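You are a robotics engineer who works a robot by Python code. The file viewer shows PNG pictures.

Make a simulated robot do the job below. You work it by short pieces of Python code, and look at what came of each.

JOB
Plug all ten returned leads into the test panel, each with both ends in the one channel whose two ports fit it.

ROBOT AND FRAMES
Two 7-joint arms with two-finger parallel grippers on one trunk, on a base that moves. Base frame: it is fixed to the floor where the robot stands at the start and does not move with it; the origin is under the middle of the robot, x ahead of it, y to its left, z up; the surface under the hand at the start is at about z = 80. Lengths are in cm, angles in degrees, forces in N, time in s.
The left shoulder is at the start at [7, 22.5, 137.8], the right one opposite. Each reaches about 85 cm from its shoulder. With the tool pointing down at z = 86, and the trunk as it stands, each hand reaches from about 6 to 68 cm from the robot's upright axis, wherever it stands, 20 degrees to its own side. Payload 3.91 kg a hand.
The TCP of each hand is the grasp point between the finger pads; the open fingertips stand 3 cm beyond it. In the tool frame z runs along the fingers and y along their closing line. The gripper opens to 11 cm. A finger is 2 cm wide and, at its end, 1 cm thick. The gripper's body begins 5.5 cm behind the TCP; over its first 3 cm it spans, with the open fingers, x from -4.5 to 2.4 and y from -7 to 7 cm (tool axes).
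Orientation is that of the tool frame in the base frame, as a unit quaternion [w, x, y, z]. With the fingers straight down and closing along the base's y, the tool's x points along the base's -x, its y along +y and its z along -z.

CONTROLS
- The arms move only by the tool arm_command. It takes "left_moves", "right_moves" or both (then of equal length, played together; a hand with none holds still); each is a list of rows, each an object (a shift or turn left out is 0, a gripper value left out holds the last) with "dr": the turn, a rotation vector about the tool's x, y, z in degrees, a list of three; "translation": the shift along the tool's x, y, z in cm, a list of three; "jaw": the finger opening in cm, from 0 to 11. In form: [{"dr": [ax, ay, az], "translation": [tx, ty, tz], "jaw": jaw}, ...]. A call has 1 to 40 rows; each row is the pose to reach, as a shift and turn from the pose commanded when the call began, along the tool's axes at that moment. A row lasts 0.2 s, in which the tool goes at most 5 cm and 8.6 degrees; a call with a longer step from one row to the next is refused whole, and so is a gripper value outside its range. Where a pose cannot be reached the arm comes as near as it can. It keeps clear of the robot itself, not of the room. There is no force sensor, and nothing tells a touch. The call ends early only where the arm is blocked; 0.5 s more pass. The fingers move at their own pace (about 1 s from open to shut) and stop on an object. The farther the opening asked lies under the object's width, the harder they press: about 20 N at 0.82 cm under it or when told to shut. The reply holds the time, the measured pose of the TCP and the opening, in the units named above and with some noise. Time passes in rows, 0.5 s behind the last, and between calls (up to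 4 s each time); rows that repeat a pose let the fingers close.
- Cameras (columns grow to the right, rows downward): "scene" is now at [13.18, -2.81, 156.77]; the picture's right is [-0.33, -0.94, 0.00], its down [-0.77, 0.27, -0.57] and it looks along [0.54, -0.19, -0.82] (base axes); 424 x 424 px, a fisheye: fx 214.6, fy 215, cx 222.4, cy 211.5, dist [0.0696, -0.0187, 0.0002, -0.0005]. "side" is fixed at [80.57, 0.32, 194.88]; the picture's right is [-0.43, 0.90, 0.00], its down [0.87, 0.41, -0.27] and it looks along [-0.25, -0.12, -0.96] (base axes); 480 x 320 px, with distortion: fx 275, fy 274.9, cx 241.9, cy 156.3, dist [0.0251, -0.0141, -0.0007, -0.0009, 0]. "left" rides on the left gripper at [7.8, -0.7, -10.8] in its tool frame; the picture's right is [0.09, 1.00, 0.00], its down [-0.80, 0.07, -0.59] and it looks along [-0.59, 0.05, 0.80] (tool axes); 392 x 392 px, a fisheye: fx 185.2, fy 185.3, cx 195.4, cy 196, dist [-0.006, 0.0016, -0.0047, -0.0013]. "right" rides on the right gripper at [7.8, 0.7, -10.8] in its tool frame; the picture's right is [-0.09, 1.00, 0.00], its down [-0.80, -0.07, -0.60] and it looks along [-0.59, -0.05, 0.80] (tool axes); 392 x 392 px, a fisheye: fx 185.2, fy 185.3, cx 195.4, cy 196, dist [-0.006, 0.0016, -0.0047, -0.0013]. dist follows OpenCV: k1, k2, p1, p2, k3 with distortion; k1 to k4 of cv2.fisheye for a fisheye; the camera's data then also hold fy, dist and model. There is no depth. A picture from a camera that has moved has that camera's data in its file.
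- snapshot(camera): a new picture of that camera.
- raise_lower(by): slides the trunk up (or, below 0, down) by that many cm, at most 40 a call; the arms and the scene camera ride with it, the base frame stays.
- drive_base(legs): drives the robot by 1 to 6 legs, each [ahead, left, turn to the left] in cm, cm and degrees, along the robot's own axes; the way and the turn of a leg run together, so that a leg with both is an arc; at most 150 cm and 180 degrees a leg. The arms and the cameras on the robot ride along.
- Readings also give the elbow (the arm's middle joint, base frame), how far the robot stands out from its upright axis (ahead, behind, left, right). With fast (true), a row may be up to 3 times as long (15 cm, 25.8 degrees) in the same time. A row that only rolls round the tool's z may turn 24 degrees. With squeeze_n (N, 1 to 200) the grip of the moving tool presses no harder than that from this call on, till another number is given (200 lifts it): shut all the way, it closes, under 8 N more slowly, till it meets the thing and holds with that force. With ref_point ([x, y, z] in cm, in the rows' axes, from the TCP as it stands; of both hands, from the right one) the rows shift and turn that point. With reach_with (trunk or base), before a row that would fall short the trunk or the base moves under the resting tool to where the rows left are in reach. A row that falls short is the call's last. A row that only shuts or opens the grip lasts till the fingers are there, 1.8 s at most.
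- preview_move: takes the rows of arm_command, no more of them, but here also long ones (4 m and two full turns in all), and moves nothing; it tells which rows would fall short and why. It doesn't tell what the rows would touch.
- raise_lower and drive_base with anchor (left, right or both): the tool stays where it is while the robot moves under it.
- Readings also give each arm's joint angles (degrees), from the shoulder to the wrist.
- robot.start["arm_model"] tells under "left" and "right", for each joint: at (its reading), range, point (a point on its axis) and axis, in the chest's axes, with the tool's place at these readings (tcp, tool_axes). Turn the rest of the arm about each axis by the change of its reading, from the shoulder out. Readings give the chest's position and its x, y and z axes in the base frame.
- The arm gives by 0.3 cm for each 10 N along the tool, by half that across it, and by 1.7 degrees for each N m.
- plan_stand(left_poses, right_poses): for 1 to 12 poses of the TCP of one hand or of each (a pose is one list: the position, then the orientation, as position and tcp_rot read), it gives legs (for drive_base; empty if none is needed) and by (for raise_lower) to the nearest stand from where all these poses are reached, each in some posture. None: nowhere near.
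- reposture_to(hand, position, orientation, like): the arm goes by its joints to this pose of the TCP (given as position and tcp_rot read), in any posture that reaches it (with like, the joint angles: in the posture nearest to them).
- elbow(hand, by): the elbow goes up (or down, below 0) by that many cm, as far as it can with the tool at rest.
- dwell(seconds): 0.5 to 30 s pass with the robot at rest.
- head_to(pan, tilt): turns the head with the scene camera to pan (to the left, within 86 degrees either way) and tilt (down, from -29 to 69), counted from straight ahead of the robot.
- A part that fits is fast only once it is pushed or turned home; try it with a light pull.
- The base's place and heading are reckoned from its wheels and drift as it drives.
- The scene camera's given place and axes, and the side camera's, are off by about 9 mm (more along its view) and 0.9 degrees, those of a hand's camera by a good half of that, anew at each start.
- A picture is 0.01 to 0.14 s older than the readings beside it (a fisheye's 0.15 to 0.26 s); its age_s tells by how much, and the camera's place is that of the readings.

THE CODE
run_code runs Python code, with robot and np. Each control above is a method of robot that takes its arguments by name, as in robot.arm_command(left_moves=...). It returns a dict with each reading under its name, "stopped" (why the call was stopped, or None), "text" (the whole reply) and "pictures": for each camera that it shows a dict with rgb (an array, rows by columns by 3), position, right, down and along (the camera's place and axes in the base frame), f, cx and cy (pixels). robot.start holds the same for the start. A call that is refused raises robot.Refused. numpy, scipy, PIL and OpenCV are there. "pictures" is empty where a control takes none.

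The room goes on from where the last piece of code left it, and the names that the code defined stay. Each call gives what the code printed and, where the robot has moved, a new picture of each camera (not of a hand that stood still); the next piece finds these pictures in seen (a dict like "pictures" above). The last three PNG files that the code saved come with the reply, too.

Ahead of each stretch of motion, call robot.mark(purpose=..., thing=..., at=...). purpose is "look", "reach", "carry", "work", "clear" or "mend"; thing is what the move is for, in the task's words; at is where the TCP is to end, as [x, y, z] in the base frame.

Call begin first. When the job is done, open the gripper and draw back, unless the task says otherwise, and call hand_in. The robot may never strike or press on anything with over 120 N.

Request:
begin()

```text
The code runs in /workdir/runs/start0.
t: 0.0
left_position: [60.14, 12.24, 104.71]
left_tcp_rot: [-0.002, 0.0, 1.0, 0.001]
left_finger_gap: 10.98
left_joint angles: [36.4, -11.0, 4.1, 70.2, -35.2, -109.8, 36.8]
left_elbow: [25.85, 16.78, 115.36]
right_position: [40.82, -27.36, 114.33]
right_tcp_rot: [-0.001, 0.0, 1.0, 0.0]
right_finger_gap: 11.01
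right_joint angles: [-37.3, 129.6, 31.3, 122.7, -62.1, 18.4, 150.3]
right_elbow: [20.11, -45.07, 152.52]
trunk travel left (down, up): [-87.3, 6.7]
robot x, y, heading: [-0.12, -0.17, -0.3]
stands out: [65.4, 26.5, 28.8, 53.2]
chest position: [0.64, -0.18, 137.8]
chest axes: [[1.0, 0.0, -0.0042], [0.0, 1.0, 0.0012], [0.0042, -0.0012, 1.0]]
head pan, tilt: [-19.2, 54.8]
at 0 s; pictures: scene, right, left, side
```

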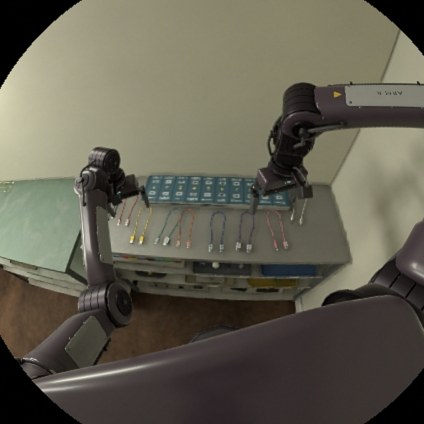

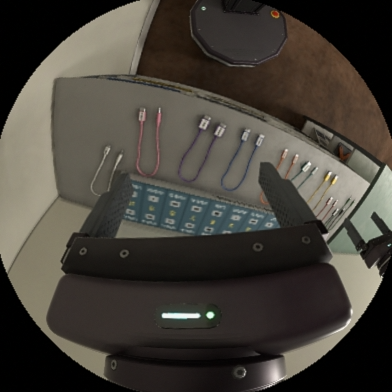

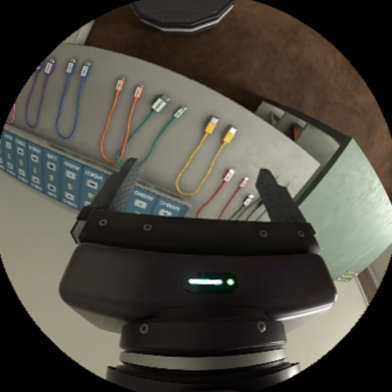

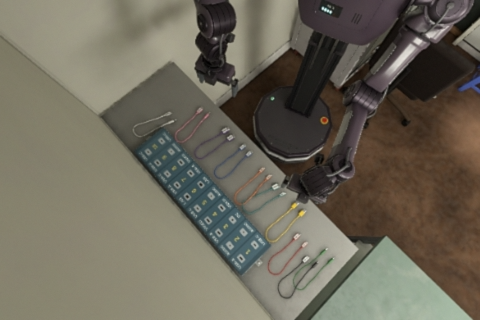

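```python
import cv2, json
from PIL import Image
s=robot.start
for k,v in s.items():
    if k not in('pictures',): print(k, ':', str(v)[:2500])
for k,v in s['pictures'].items():
    print(k, {a:(b if a!='rgb' else b.shape) for a,b in v.items()})
def save(img,name,sc=3,box=None):
    if box: img=img[box[1]:box[3],box[0]:box[2]]
    im=cv2.resize(img,None,fx=sc,fy=sc,interpolation=cv2.INTER_CUBIC)
    Image.fromarray(im).save(name)
P=s['pictures']
save(P['side']['rgb'],'a.png',5,(110,90,360,315))
save(P['left']['rgb'],'b.png',4,(0,30,300,250))
save(P['right']['rgb'],'c.png',4,(70,80,380,260))
print([m for m in dir(robot) if not m.startswith('_')])
```

```text
stopped : None
text : t: 0.0
left_position: [60.14, 12.24, 104.71]
left_tcp_rot: [-0.002, 0.0, 1.0, 0.001]
left_finger_gap: 10.98
left_joint angles: [36.4, -11.0, 4.1, 70.2, -35.2, -109.8, 36.8]
left_elbow: [25.85, 16.78, 115.36]
right_position: [40.82, -27.36, 114.33]
right_tcp_rot: [-0.001, 0.0, 1.0, 0.0]
right_finger_gap: 11.01
right_joint angles: [-37.3, 129.6, 31.3, 122.7, -62.1, 18.4, 150.3]
right_elbow: [20.11, -45.07, 152.52]
trunk travel left (down, up): [-87.3, 6.7]
robot x, y, heading: [-0.12, -0.17, -0.3]
stands out: [65.4, 26.5, 28.8, 53.2]
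chest position: [0.64, -0.18, 137.8]
chest axes: [[1.0, 0.0, -0.0042], [0.0, 1.0, 0.0012], [0.0042, -0.0012, 1.0]]
head pan, tilt: [-19.2, 54.8]
t : 0.0
left_position : [60.14, 12.24, 104.71]
left_tcp_rot : [-0.002, 0.0, 1.0, 0.001]
left_finger_gap : 10.98
left_joint angles : [36.4, -11.0, 4.1, 70.2, -35.2, -109.8, 36.8]
left_elbow : [25.85, 16.78, 115.36]
right_position : [40.82, -27.36, 114.33]
right_tcp_rot : [-0.001, 0.0, 1.0, 0.0]
right_finger_gap : 11.01
right_joint angles : [-37.3, 129.6, 31.3, 122.7, -62.1, 18.4, 150.3]
right_elbow : [20.11, -45.07, 152.52]
trunk travel left (down, up) : [-87.3, 6.7]
robot x, y, heading : [-0.12, -0.17, -0.3]
stands out : [65.4, 26.5, 28.8, 53.2]
chest position : [0.64, -0.18, 137.8]
chest axes : [[1.0, 0.0, -0.0042], [0.0, 1.0, 0.0012], [0.0042, -0.0012, 1.0]]
head pan, tilt : [-19.2, 54.8]
arm_model : {'left': {'at': [36.39, -10.96, 4.11, 70.24, -35.22, -109.79, 36.8], 'range': [[-66.0, 170.0], [-23.0, 147.0], [-147.0, 147.0], [2.0, 144.0], [-84.0, 84.0], [-115.0, 115.0], [-172.0, 172.0]], 'point': [[6.43, 15.66, 0.03], [6.43, 22.66, 0.02], [11.7, 20.94, -7.07], [25.62, 17.07, -22.44], [53.5, 16.73, -16.24], [59.14, 12.51, -13.65], [59.18, 12.5, -19.15]], 'axis': [[0.0, -1.0, 0.0012], [0.8025, 0.0007, 0.5967], [-0.5858, 0.1911, 0.7876], [-0.0557, -0.979, 0.1961], [-0.278, 0.2039, 0.9387], [-0.5986, -0.801, -0.0033], [-0.0073, 0.0014, 1.0]], 'slides': [False, False, False, False, False, False, False], 'tcp': [59.28, 12.48, -32.65], 'tool_axes': [[-1.0, -0.0005, -0.0073], [-0.0004, 1.0, -0.0014], [0.0073, -0.0014, -1.0]]}, 'right': {'at': [-37.32, 129.64, 31.27, 122.65, -62.1, 18.44, 150.34], 'range': [[-66.0, 170.0], [-23.0, 147.0], [-147.0, 147.0], [2.0, 144.0], [-84.0, 84.0], [-115.0, 115.0], [-172.0, 172.0]], 'point': [[6.43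, -15.34, 0.06], [6.43, -22.34, 0.07], [9.89, -29.26, 4.66], [19.81, -44.76, 14.98], [37.68, -25.92, 3.06], [39.8, -27.11, -4.04], [39.84, -27.12, -9.54]], 'axis': [[0.0, -1.0, 0.0012], [-0.7978, 0.0007, 0.6029], [0.3846, -0.7695, 0.5099], [-0.0174, 0.5463, 0.8374], [0.8218, -0.4693, 0.3232], [0.4952, 0.8688, 0.0023], [0.0074, -0.0016, -1.0]], 'slides': [False, False, False, False, False, False, False], 'tcp': [39.94, -27.14, -23.04], 'tool_axes': [[-1.0, 0.0004, -0.0074], [0.0004, 1.0, -0.0016], [0.0074, -0.0016, -1.0]]}}
scene {'position': array([ 13.18,  -2.81, 156.77]), 'right': array([-3.287e-01, -9.444e-01,  3.000e-04]), 'down': array([-0.7742,  0.2693, -0.5729]), 'along': array([ 0.5409, -0.1885, -0.8197]), 'f': 214.6, 'cx': 222.4, 'cy': 211.5, 'fy': 215.0, 'dist': array([ 0.0696, -0.0187,  0.0002, -0.0005]), 'model': 'fisheye', 'age_s': 0.188, 'rgb': (424, 424, 3)}
right {'position': array([ 33.19, -26.69, 125.09]), 'right': array([8.750e-02, 9.962e-01, 3.000e-04]), 'down': array([ 0.8016, -0.0706,  0.5937]), 'along': array([ 0.5914, -0.0517, -0.8047]), 'f': 185.2, 'cx': 195.4, 'cy': 196.0, 'fy': 185.3, 'dist': array([-0.006 ,  0.0016, -0.0047, -0.0013]), 'model': 'fisheye', 'age_s': 0.241, 'rgb': (392, 392, 3)}
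left {'position': array([ 52.52,  11.4 , 115.41]), 'right': array([-0.0881,  0.9961,  0.0015]), 'down': array([0.8012, 0.07  , 0.5943]), 'along': array([ 0.5919,  0.0536, -0.8043]), 'f': 185.2, 'cx': 195.4, 'cy': 196.0, 'fy': 185.3, 'dist': array([-0.006 ,  0.0016, -0.0047, -0.0013]), 'model': 'fisheye', 'age_s': 0.226, 'rgb': (392, 392, 3)}
side {'position': array([ 80.57,   0.32, 194.88]), 'right': array([-0.4274,  0.9041,  0.    ]), 'down': array([ 0.8698,  0.4112, -0.2729]), 'along': array([-0.2467, -0.1166, -0.9621]), 'f': 275.0, 'cx': 241.9, 'cy': 156.3, 'fy': 274.9, 'dist': array([ 0.0251, -0.0141, -0.0007, -0.0009,  0.    ]), 'model': 'radial', 'age_s': 0.103, 'rgb': (320, 480, 3)}
['Refused', 'start']
at 0 s; pictures: a.png, b.png, c.png
```

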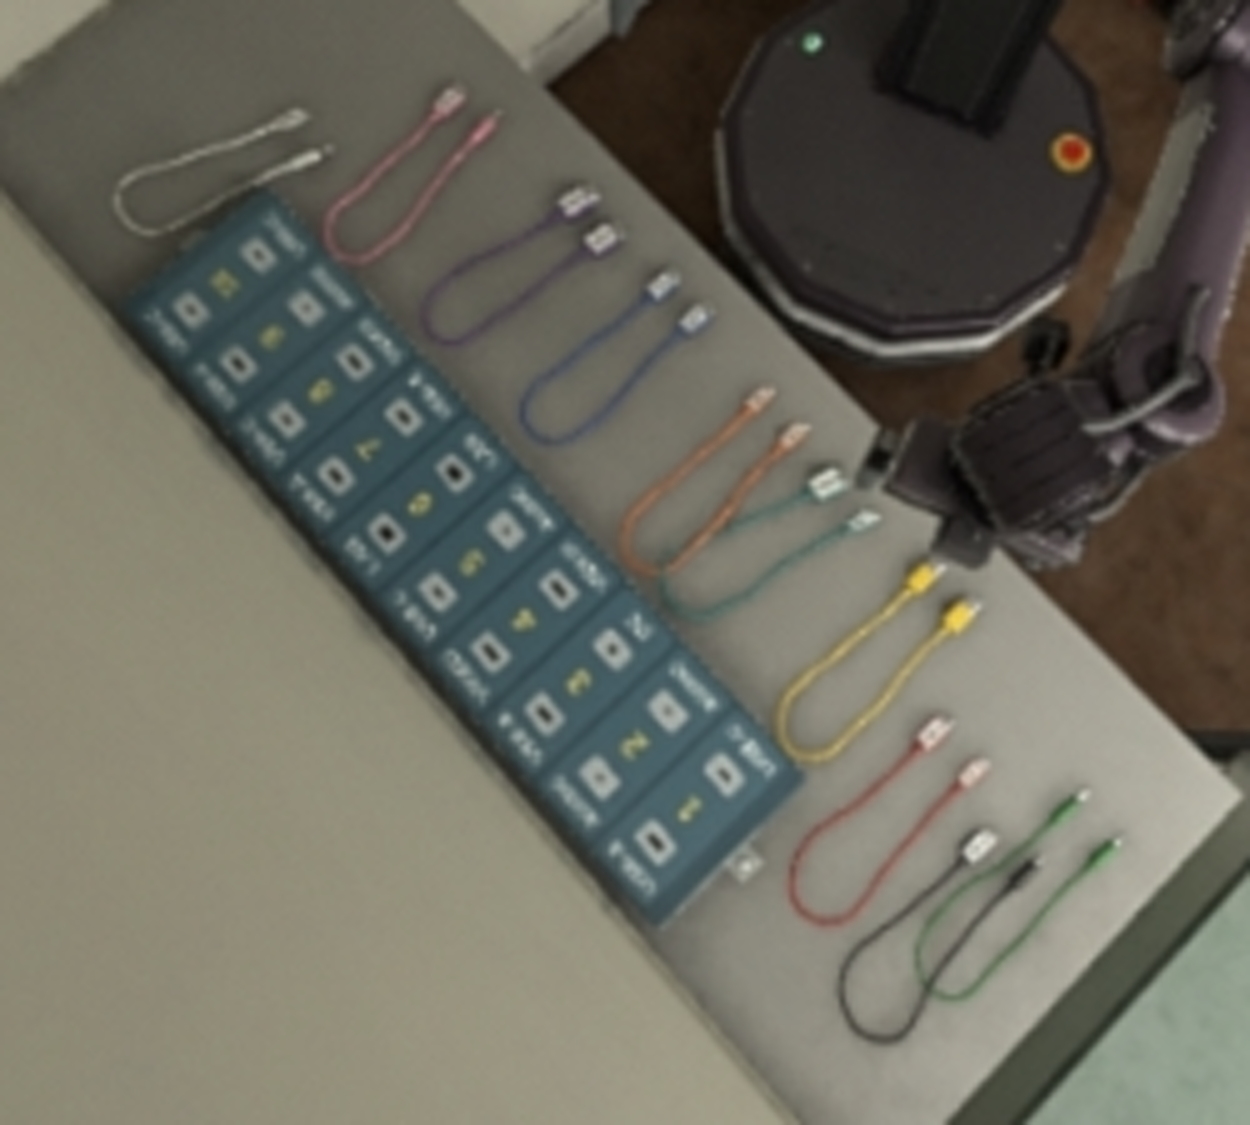

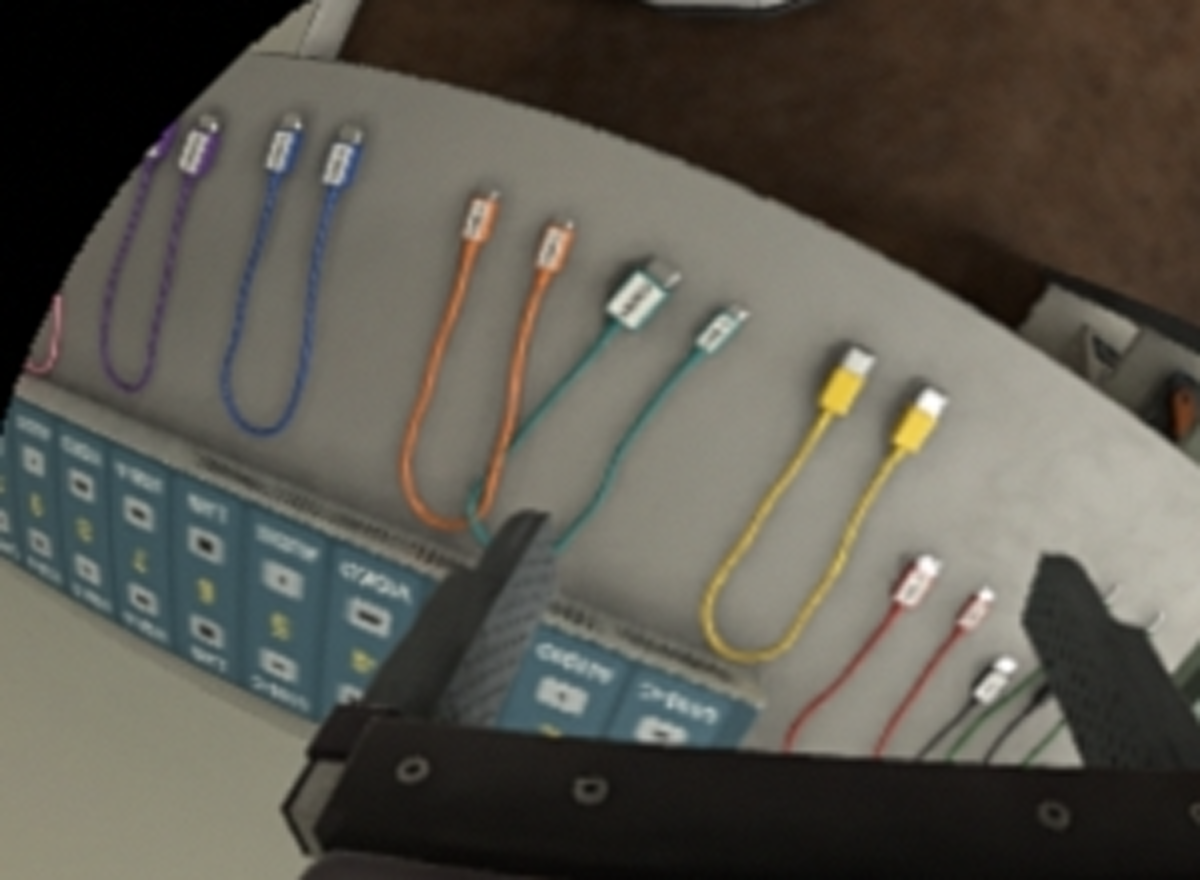

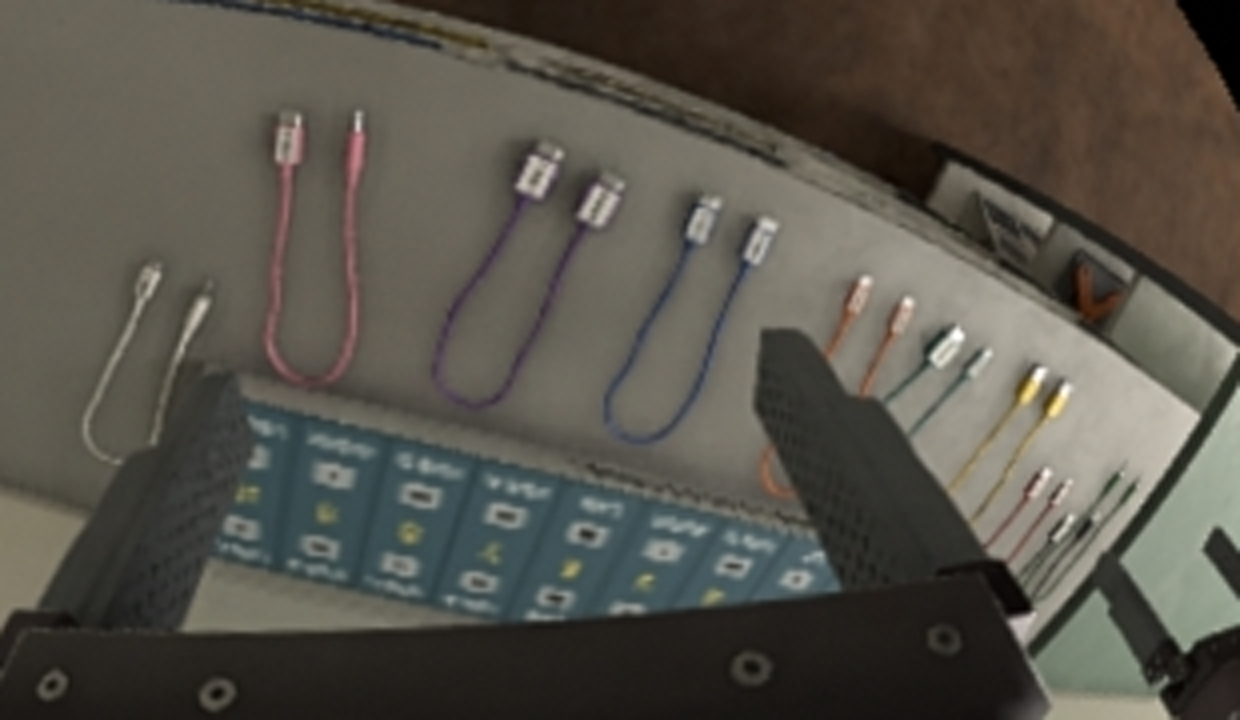

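```python
import time
from scipy.spatial.transform import Rotation as Rot
def proj(c,X):
    X=np.asarray(X,float); d=X-np.asarray(c['position'])
    x=d@np.asarray(c['right']); y=d@np.asarray(c['down']); z=d@np.asarray(c['along'])
    k=c['dist']
    if c['model']=='fisheye':
        r=np.hypot(x,y); th=np.arctan2(r,z); t2=th*th
        td=th*(1+t2*(k[0]+t2*(k[1]+t2*(k[2]+t2*k[3]))))
        sc=td/np.maximum(r,1e-9); u=x*sc; v=y*sc
    else:
        a=x/z;b=y/z;r2=a*a+b*b; f=1+k[0]*r2+k[1]*r2*r2+k[4]*r2**3
        u=a*f+2*k[2]*a*b+k[3]*(r2+2*a*a); v=b*f+k[2]*(r2+2*b*b)+2*k[3]*a*b
    return np.stack([c['f']*u+c['cx'],c['fy']*v+c['cy']],-1)
def ray(c,uv):
    uv=np.asarray(uv,float); u=(uv[...,0]-c['cx'])/c['f']; v=(uv[...,1]-c['cy'])/c['fy']; k=c['dist']
    if c['model']=='fisheye':
        td=np.hypot(u,v); th=td.copy()
        for _ in range(15):
            t2=th*th; th=td/(1+t2*(k[0]+t2*(k[1]+t2*(k[2]+t2*k[3]))))
        s_=np.sin(th)/np.maximum(td,1e-9); x=u*s_;y=v*s_;z=np.cos(th)
    else:
        a=u.copy();b=v.copy()
        for _ in range(15):
            r2=a*a+b*b; f=1+k[0]*r2+k[1]*r2*r2+k[4]*r2**3
            a,b=(u-2*k[2]*a*b-k[3]*(r2+2*a*a))/f,(v-k[2]*(r2+2*b*b)-2*k[3]*a*b)/f
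        x,y,z=a,b,np.ones_like(a)
    d=x[...,None]*np.asarray(c['right'])+y[...,None]*np.asarray(c['down'])+z[...,None]*np.asarray(c['along'])
    return d/np.linalg.norm(d,axis=-1,keepdims=True)
def hit(c,uv,z):
    d=ray(c,uv); p=np.asarray(c['position']); t=(z-p[2])/d[...,2]
    return p+t[...,None]*d
def snap(cam,n=6):
    rs=[robot.snapshot(camera=cam) for _ in range(n)]
    ps=[r['pictures'][cam] for r in rs]
    c=dict(ps[-1]); c['rgb']=np.mean([p['rgb'].astype(np.float32) for p in ps],0)
    for k in('position','right','down','along'): c[k]=np.mean([p[k] for p in ps],0)
    c['all']=ps; c['reads']=rs
    return c
t0=time.time()
r=robot.snapshot(camera='left'); print(r['text']); print(time.time()-t0)
print({k:v for k,v in r['pictures']['left'].items() if k!='rgb'})
r=robot.snapshot(camera='left'); print(r['text']); print({k:v for k,v in r['pictures']['left'].items() if k!='rgb'})
```

```text
taken
1.3445489406585693
{'position': array([ 52.52,  11.4 , 115.41]), 'right': array([-0.0881,  0.9961,  0.0015]), 'down': array([0.8012, 0.07  , 0.5943]), 'along': array([ 0.5919,  0.0536, -0.8043]), 'f': 185.2, 'cx': 195.4, 'cy': 196.0, 'fy': 185.3, 'dist': array([-0.006 ,  0.0016, -0.0047, -0.0013]), 'model': 'fisheye', 'age_s': 0.226}
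taken
{'position': array([ 52.52,  11.4 , 115.41]), 'right': array([-0.0881,  0.9961,  0.0015]), 'down': array([0.8012, 0.07  , 0.5943]), 'along': array([ 0.5919,  0.0536, -0.8043]), 'f': 185.2, 'cx': 195.4, 'cy': 196.0, 'fy': 185.3, 'dist': array([-0.006 ,  0.0016, -0.0047, -0.0013]), 'model': 'fisheye', 'age_s': 0.226}
at 0 s; pictures: none, as the robot has not moved
```

```python
t0=time.time()
C0={k:snap(k,4) for k in('side','scene','left','right')}
print(time.time()-t0)
for k,c in C0.items():
    print(k, np.std(c['all'][0]['rgb'].astype(float)-c['all'][1]['rgb'].astype(float)))
def ortho(c,org,ex,ey,w,h,res):
    # image: column along ex, row along ey, org = centre
    xs=(np.arange(int(w/res))-int(w/res)/2+.5)*res; ys=(np.arange(int(h/res))-int(h/res)/2+.5)*res
    X=np.asarray(org,float)+xs[None,:,None]*np.asarray(ex)+ys[:,None,None]*np.asarray(ey)
    uv=proj(c,X).astype(np.float32)
    return np.clip(cv2.remap(c['rgb'].astype(np.float32),uv[...,0],uv[...,1],cv2.INTER_CUBIC),0,255).astype(np.uint8)
def grid(im,org,res,step=5):
    im=im.copy(); h,w=im.shape[:2]
    for y in range(-200,200,step):
        col=int(round(w/2-(y-org[1])/res))
        if 0<=col<w: cv2.line(im,(col,0),(col,8),(255,0,0),1); cv2.putText(im,str(y),(col-10,20),0,0.4,(255,0,0),1)
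    for x in range(-200,200,step):
        row=int(round(h/2-(x-org[0])/res))
        if 0<=row<h: cv2.line(im,(0,row),(8,row),(255,0,0),1); cv2.putText(im,str(x),(10,row+4),0,0.4,(255,0,0),1)
    return im
org=[58,-18,80]
for k,n in(('side','a.png'),('left','b.png'),('right','c.png')):
    Image.fromarray(grid(ortho(C0[k],org,[0,-1,0],[-1,0,0],130,90,0.1),org,0.1)).save(n)
```

```text
11.185457706451416
side 1.0839695185292373
scene 1.064606040189283
left 3.9726714573637247
right 1.1369159417229013
at 0 s; pictures: a.png, b.png, c.png
```

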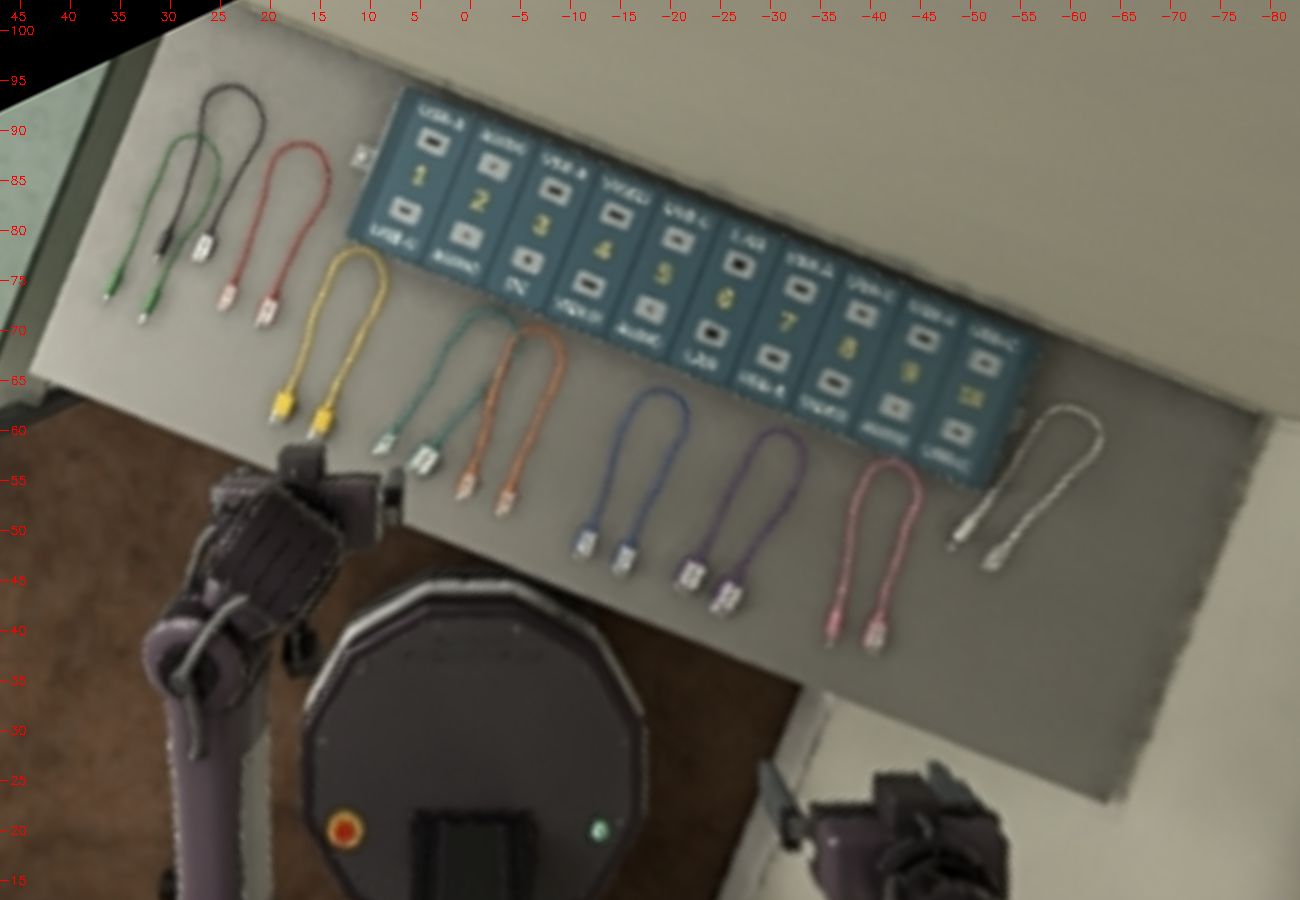

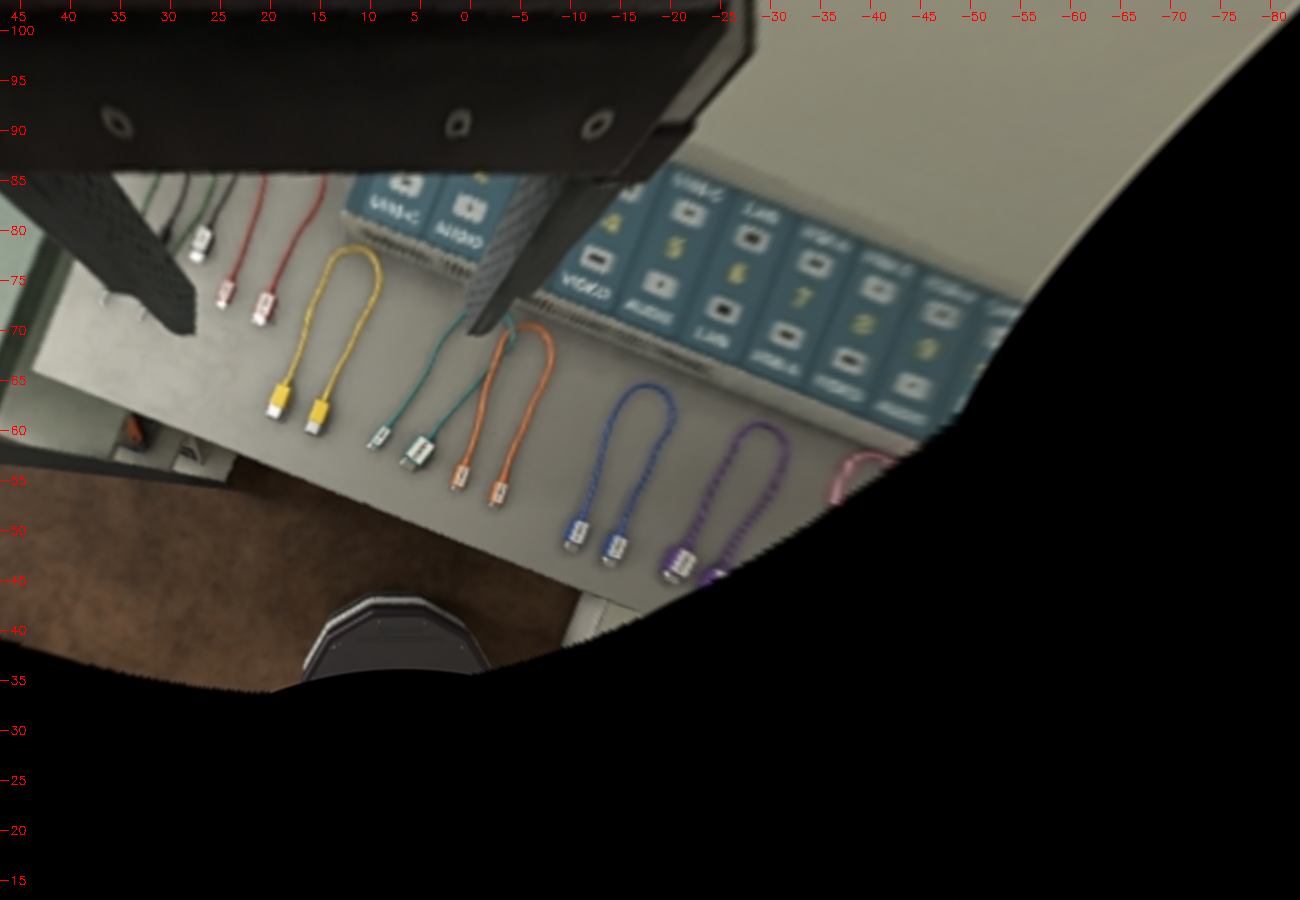

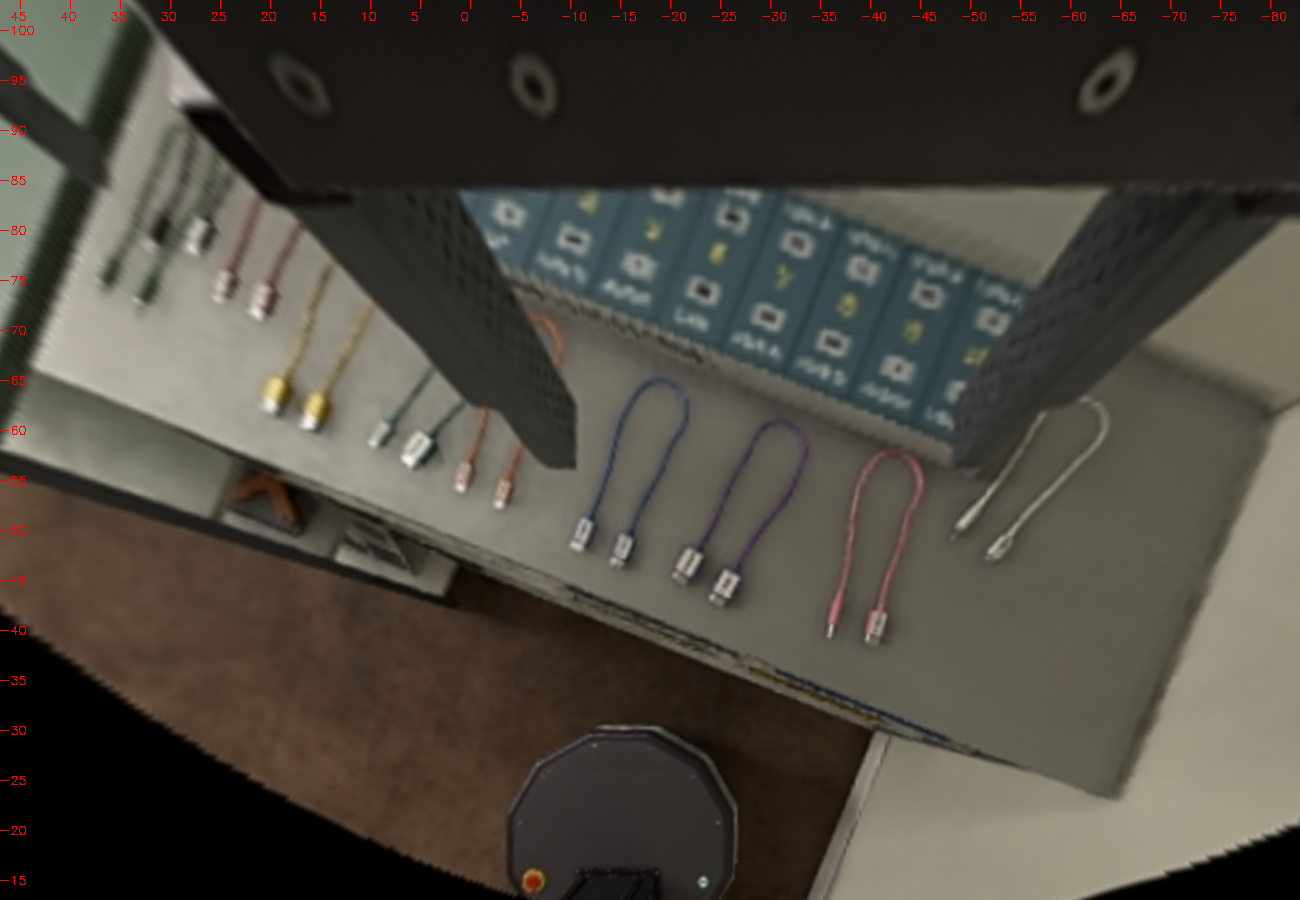

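```python
def u8(a): return np.clip(a,0,255).astype(np.uint8)
def gam(a,g=0.6): return u8(255*(np.clip(a,0,255)/255.)**g)
C0['left']=snap('left',16)
save(gam(C0['scene']['rgb']),'a.png',5,(70,75,340,265))
save(gam(C0['left']['rgb']),'b.png',4,(50,130,350,280))
save(gam(C0['right']['rgb']),'c.png',4,(50,130,350,280))
```

```text
at 0 s; pictures: a.png, b.png, c.png
```

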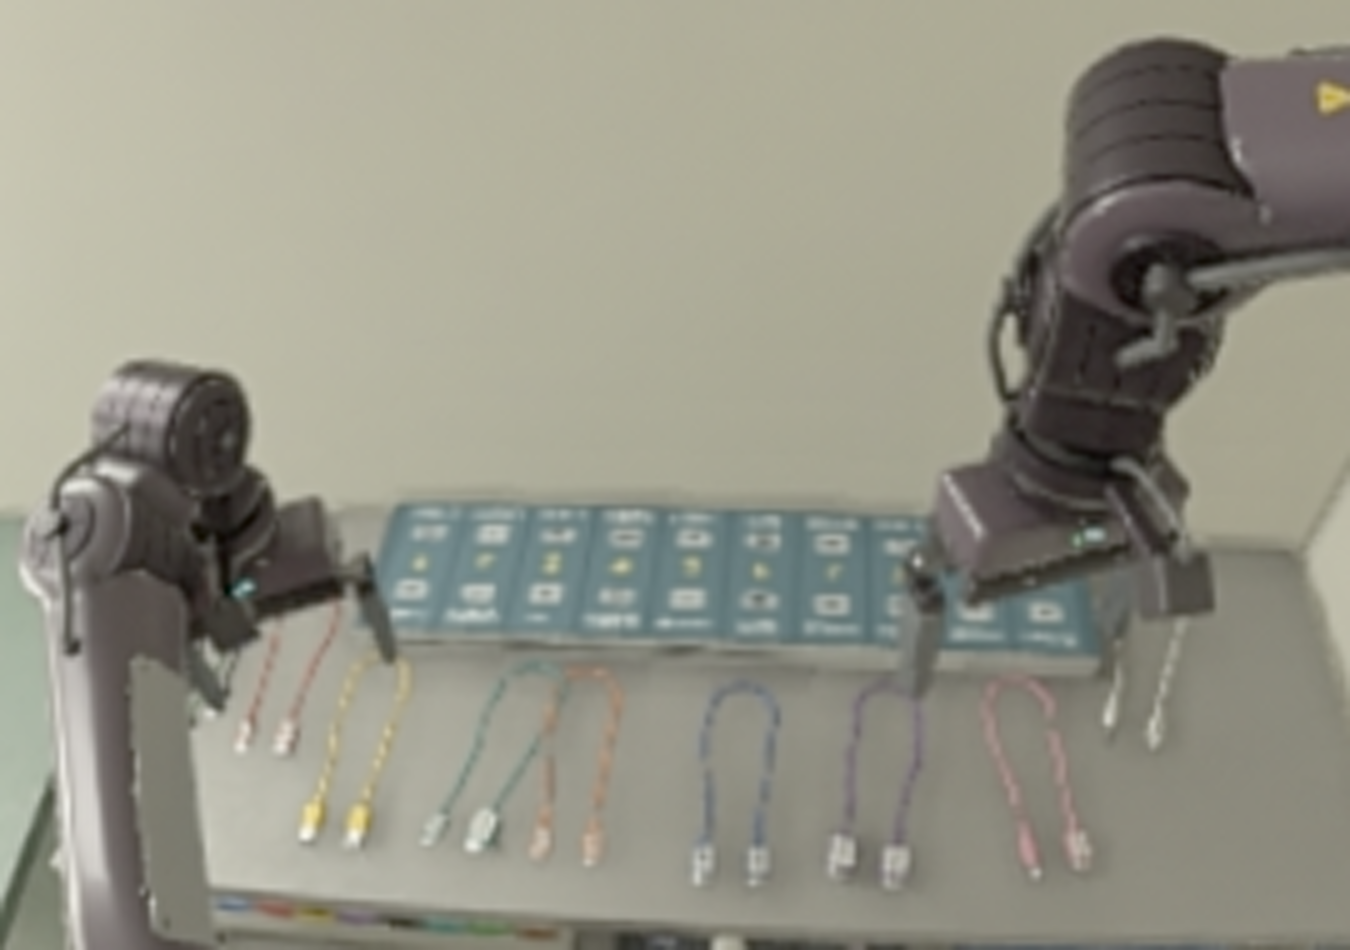

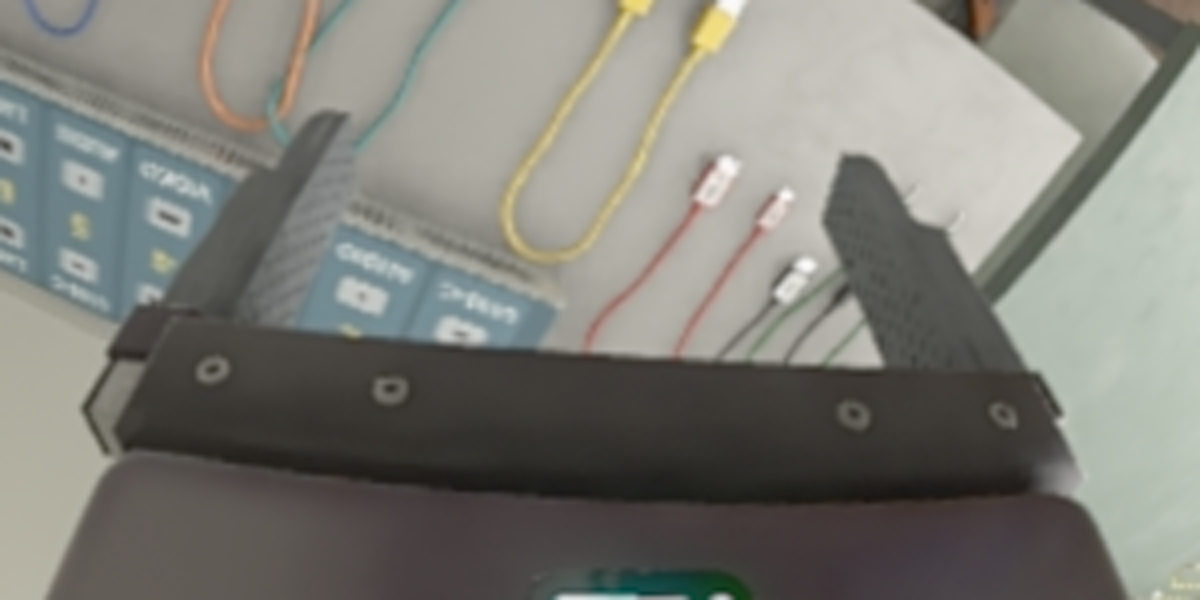

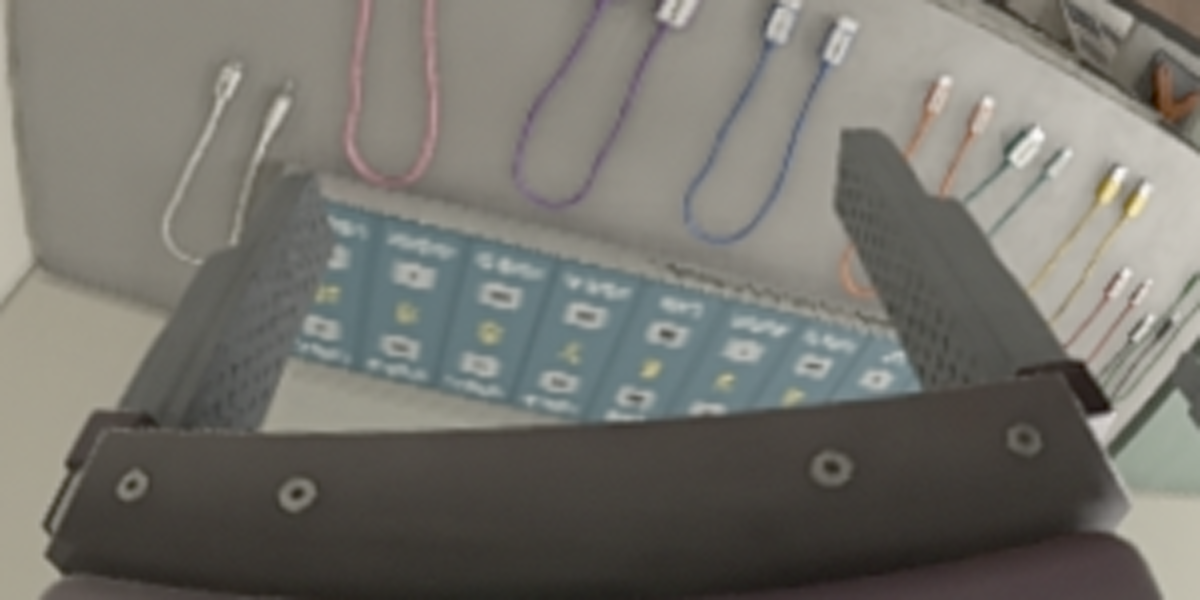

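```python
def q2R(q): return Rot.from_quat([q[1],q[2],q[3],q[0]]).as_matrix()
def R2q(R):
    q=Rot.from_matrix(R).as_quat(); return [q[3],q[0],q[1],q[2]]
def pose(r,h): return np.array(r[h+'_position'],float), q2R(r[h+'_tcp_rot'])
ims=[]
for h in('left','right'):
    p,R=pose(s,h); c=dict(C0[h]); c['rgb']=gam(c['rgb'],0.5)
    print(h,'cam in tool',R.T@(c['position']-p),R.T@c['right'],R.T@c['down'],R.T@c['along'])
    for sy in(-5.5,5.5):
        im=ortho(c,p+R@np.array([0,sy,0]),R[:,0],R[:,2],6,10,0.02)
        for zz in range(-4,5): cv2.line(im,(0,int(250+zz*50)),(10,int(250+zz*50)),(255,0,0),1)
        cv2.rectangle(im,(100,0),(200,400),(255,0,0),1)
        ims.append(im)
Image.fromarray(np.hstack(ims)).save('a.png')
th0=np.radians(-21.5); U=np.array([np.cos(th0),np.sin(th0),0]); V=np.array([-np.sin(th0),np.cos(th0),0]); Z=np.array([0,0,1.])
def T(u,v,z): return u*U+v*V+z*Z
ims=[ortho(C0[k],T(76,5,84),-V,-U,80,22,0.06) for k in('side','scene','left','right')]
Image.fromarray(np.vstack(ims)).save('b.png')
```

```text
left cam in tool [  7.66274219  -0.81862891 -10.67109314] [8.81013108e-02 9.96100655e-01 8.44603277e-04] [-0.79881668  0.07119166 -0.59735884] [-0.59511266  0.05199367  0.80203157]
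right cam in tool [  7.65150472   0.67       -10.7447185 ] [-8.74992250e-02  9.96200000e-01 -4.74999225e-04] [-0.800411   -0.0706     -0.59530201] [-0.59300822 -0.0517      0.80351559]
at 0 s; pictures: a.png, b.png
```

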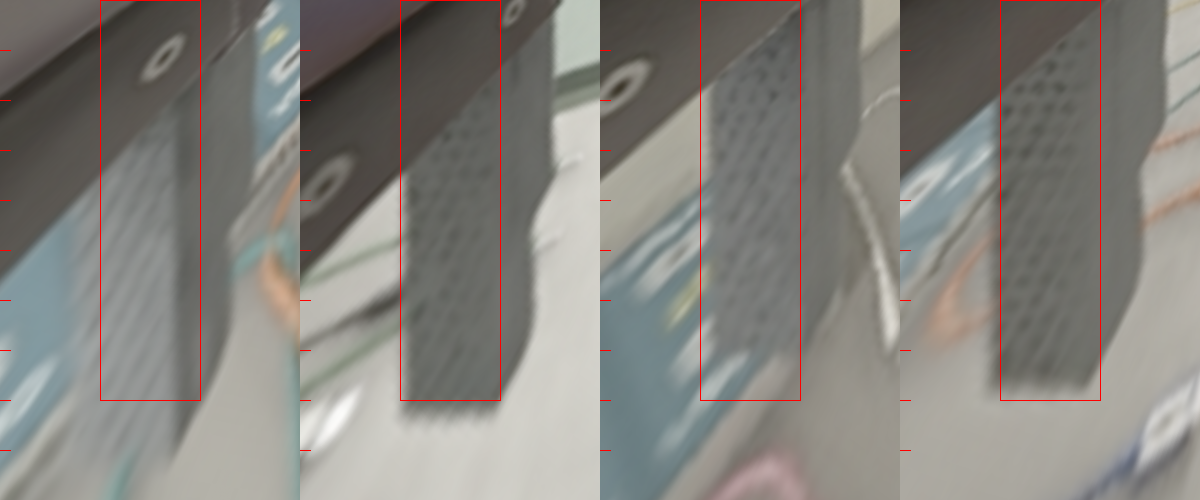

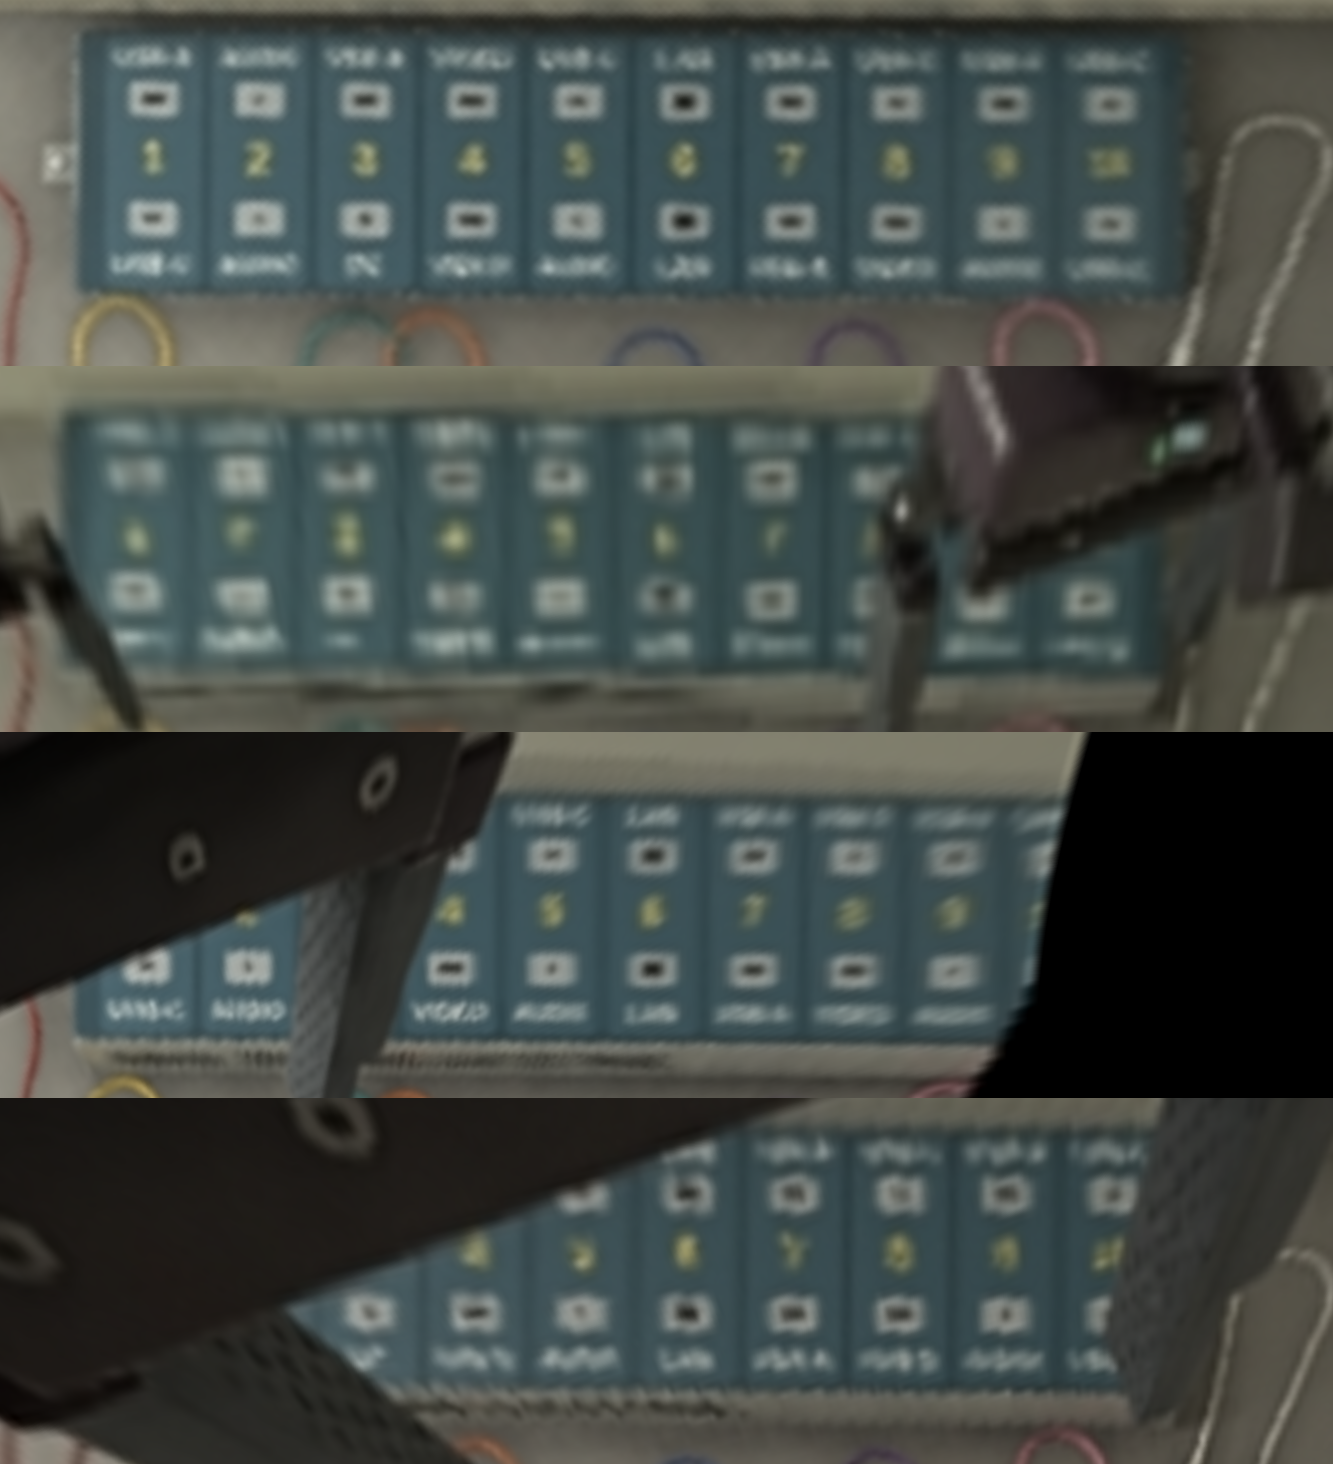

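```python
from scipy.optimize import least_squares
AM=s['arm_model']
def rodr(a,t):
    K=np.array([[0,-a[2],a[1]],[a[2],0,-a[0]],[-a[1],a[0],0]]); return np.eye(3)+np.sin(t)*K+(1-np.cos(t))*K@K
_AM={h:dict(at=np.array(AM[h]['at']),pt=np.array(AM[h]['point']),ax=np.array([np.array(a)/np.linalg.norm(a) for a in AM[h]['axis']]),tcp=np.array(AM[h]['tcp']),R=Rot.from_matrix(np.array(AM[h]['tool_axes']).T).as_matrix(),rng=np.array(AM[h]['range'])) for h in AM}
def fk(h,q,full=False):
    m=_AM[h]; R=np.eye(3); t=np.zeros(3); pts=[];axs=[]
    for i in range(7):
        pts.append(R@m['pt'][i]+t); axs.append(R@m['ax'][i])
        Ri=rodr(m['ax'][i],np.radians(q[i]-m['at'][i])); ti=m['pt'][i]-Ri@m['pt'][i]
        t=R@ti+t; R=R@Ri
    p=R@m['tcp']+t; Rt=R@m['R']
    return (p,Rt,np.array(pts),np.array(axs)) if full else (p,Rt)
def ik(h,p,R,q0,iters=60,center=0.0,margin=3):
    m=_AM[h]; q=np.array(q0,float); lo=m['rng'][:,0]+margin; hi=m['rng'][:,1]-margin; mid=(lo+hi)/2
    for it in range(iters):
        pp,RR,pts,axs=fk(h,q,True)
        e=np.r_[p-pp,20*Rot.from_matrix(R@RR.T).as_rotvec()]
        if np.linalg.norm(e)<0.02 and (center==0 or it>15): break
        J=np.vstack([np.cross(axs,pp-pts).T,20*axs.T]); W=np.ones(7)
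        for _ in range(3):
            Jw=J*W; Ji=Jw.T@np.linalg.inv(Jw@Jw.T+0.5*np.eye(6)); dq=Ji@e
            if center and it<iters-10:
                g=-center*((q-mid)/(hi-lo)*2)**5; dq+=(np.eye(7)-Ji@Jw)@(g*W)
            dq=np.degrees(dq); dq*=min(1,15/max(abs(dq).max(),1e-9))
            bad=((q+dq<lo)|(q+dq>hi))&(W>0)
            if not bad.any(): break
            W[bad]=0
        q=np.clip(q+dq,lo,hi)
    pp,RR=fk(h,q); e=np.r_[p-pp,20*Rot.from_matrix(R@RR.T).as_rotvec()]
    return q,np.linalg.norm(e)
# tool orientation in bench frame (u,v,z): tilt>0 fingers point to the wall
def Rtool(tilt,yaw=0):
    return Rot.from_euler('z',yaw,degrees=True).as_matrix()@Rot.from_euler('y',-tilt,degrees=True).as_matrix()@np.diag([-1.,1,-1])
print(Rtool(40).round(2))
rng=np.random.default_rng(0)
def sols(h,p,R,n=25):
    out=[]
    for _ in range(n):
        m=_AM[h]; q0=rng.uniform(m['rng'][:,0],m['rng'][:,1]); q,e=ik(h,p,R,q0,center=0.3)
        if e<0.1 and all(np.abs(q-o).max()>20 for o in out): out.append(q)
    return out
for bu,cz in((12,137.8),(12,125),(5,125)):
  for nm,p,R in(('pick',[54.5,-22,83],Rtool(-50)),('ins',[80,-22,87.5],Rtool(40))):
    print(bu,cz,nm)
    for q in sols('right',np.array(p)-[bu+0.7,0,cz],R): print('   ',q.round(0),fk('right',q,True)[2][3].round(0)+[bu,0,cz])
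```

```text
[[-0.77  0.    0.64]
 [ 0.    1.    0.  ]
 [-0.64  0.   -0.77]]
12 137.8 pick
    [  38.   -1.   -2.   20.    6. -109.   -5.] [ 39.  -22.  115.8]
    [  41.    1.    5.   14.  -19. -107.   17.] [ 40.  -23.  116.8]
12 137.8 ins
    [ 29.  18. -32.  55. -11. -36.  42.] [ 34.  -31.  113.8]
    [ 58.  29. -95.  54. -17. -23. 101.] [ 41.  -35.  123.8]
    [ 24.  -7.  10.  55.   5. -38. -14.] [ 32.  -19.  111.8]
    [ 44.  28. -66.  54. -17. -29.  77.] [ 38.  -35.  118.8]
    [  76.  -20.  139.   55.   11.  -14. -139.] [ 46.  -13.  129.8]
12 125 pick
12 125 ins
    [ 71.  40. -93.  76. -34. -29. 111.] [ 41. -40. 117.]
    [ 44.  36. -50.  75. -36. -43.  81.] [ 37. -39. 108.]
    [ 21.  -3.   2.  78.   4. -60.  -6.] [ 31. -21.  98.]
    [ 22.   9.  -8.  78. -12. -59.  21.] [ 32. -27.  98.]
    [ 31.  25. -27.  76. -30. -52.  56.] [ 34. -34. 102.]
5 125 pick
5 125 ins
    [ 71.  27. -89.  51. -34. -21. 102.] [ 38. -34. 116.]
    [ 51.  23. -46.  52. -32. -39.  67.] [ 34. -33. 109.]
    [ 37.  -6.   7.  56.   9. -52. -15.] [ 31. -19. 103.]
    [ 41.  14. -21.  54. -20. -49.  37.] [ 32. -29. 104.]
at 0 s; pictures: none, as the robot has not moved
```

```python
def best(h,p,R,seeds,margin=3):
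    bq=None;bm=-99
    m=_AM[h]
    for q0 in seeds:
        q,e=ik(h,p,R,q0,center=0.3,iters=40,margin=margin)
        if e<0.1:
            mg=min((q-m['rng'][:,0]).min(),(m['rng'][:,1]-q).min())
            if mg>bm: bm=mg;bq=q
    return bq,bm
seeds=[[38,0,0,25,0,-105,0],[44,28,-66,54,-17,-29,77],[40,20,-30,30,-40,-100,50],[40,10,20,30,40,-100,-50]]
t0=time.time()
for tilt in(-45,):
  for dz in(-61,-55,-49):
    print('pick tilt',tilt,'dz',dz,'cols lateral -60..20')
    for du in(30,34,38,42,46,50,54):
        row=[]
        for lat in range(-60,21,10):
            q,mg=best('right',np.array([du,lat,dz]),Rtool(tilt),seeds)
            row.append('%3d'%mg if q is not None else '  .')
        print(du,' '.join(row))
for dz in(-56,-50,-44):
    print('ins dz',dz)
    for du in(56,62,68,74):
        row=[]
        for lat in range(-60,21,10):
            q,mg=best('right',np.array([du,lat,dz]),Rtool(45),seeds)
            row.append('%3d'%mg if q is not None else '  .')
        print(du,' '.join(row))
print(time.time()-t0)
```

```text
pick tilt -45 dz -61 cols lateral -60..20
30   .   .  18   7  10  16   7   .   .
34   .   .  19  16  15  15   .   .   .
38   .   .   .  12  17   .   .   .   .
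42   .   .   .   .   .   .   .   .   .
46   .   .   .   .   .   .   .   .   .
50   .   .   .   .   .   .   .   .   .
54   .   .   .   .   .   .   .   .   .
pick tilt -45 dz -55 cols lateral -60..20
30   .  11   3   5   6   5   6   .   .
34   .  14   8   5   5   5   6   .   .
38   .   .  10   8   7  10   5   .   .
42   .   .   .   9   9  11   .   .   .
46   .   .   .   .   .   .   .   .   .
50   .   .   .   .   .   .   .   .   .
54   .   .   .   .   .   .   .   .   .
pick tilt -45 dz -49 cols lateral -60..20
30  11   .   3   4   6   7   5   .   .
34   9   3   3   3   5   5   8   .   .
38   .   6   .   .   5   3   4   .   .
42   .   .   3   .   .   .   5   .   .
46   .   .   .   3   3   5   .   .   .
50   .   .   .   .   .   .   .   .   .
54   .   .   .   .   .   .   .   .   .
ins dz -56
56   .  43  60  67  57  45  31  10   .
62   .  11  43  53  49  38  21   .   .
68   .   .   .  28  31  21   .   .   .
74   .   .   .   .   .   .   .   .   .
ins dz -50
56  35  60  67  60  58  52  38  20   .
62   .  43  60  66  57  45  31  10   .
68   .   .  39  50  48  36  19   .   .
74   .   .   .  16  22   .   .   .   .
ins dz -44
56  51  69  57  49  48  52  42  25   .
62  32  57  66  62  61  50  36  18   .
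68   .  35  54  63  54  42  28   4   .
74   .   .  27  40  43  31   8   .   .
50.51738142967224
at 0 s; pictures: none, as the robot has not moved
```

```python
save(gam(C0['scene']['rgb'],0.5),'a.png',4,(0,160,370,360))
save(gam(C0['right']['rgb'],0.5),'b.png',4,(90,0,392,260))
save(gam(C0['left']['rgb'],0.5),'c.png',4,(40,0,392,260))
```

```text
at 0 s; pictures: a.png, b.png, c.png
```

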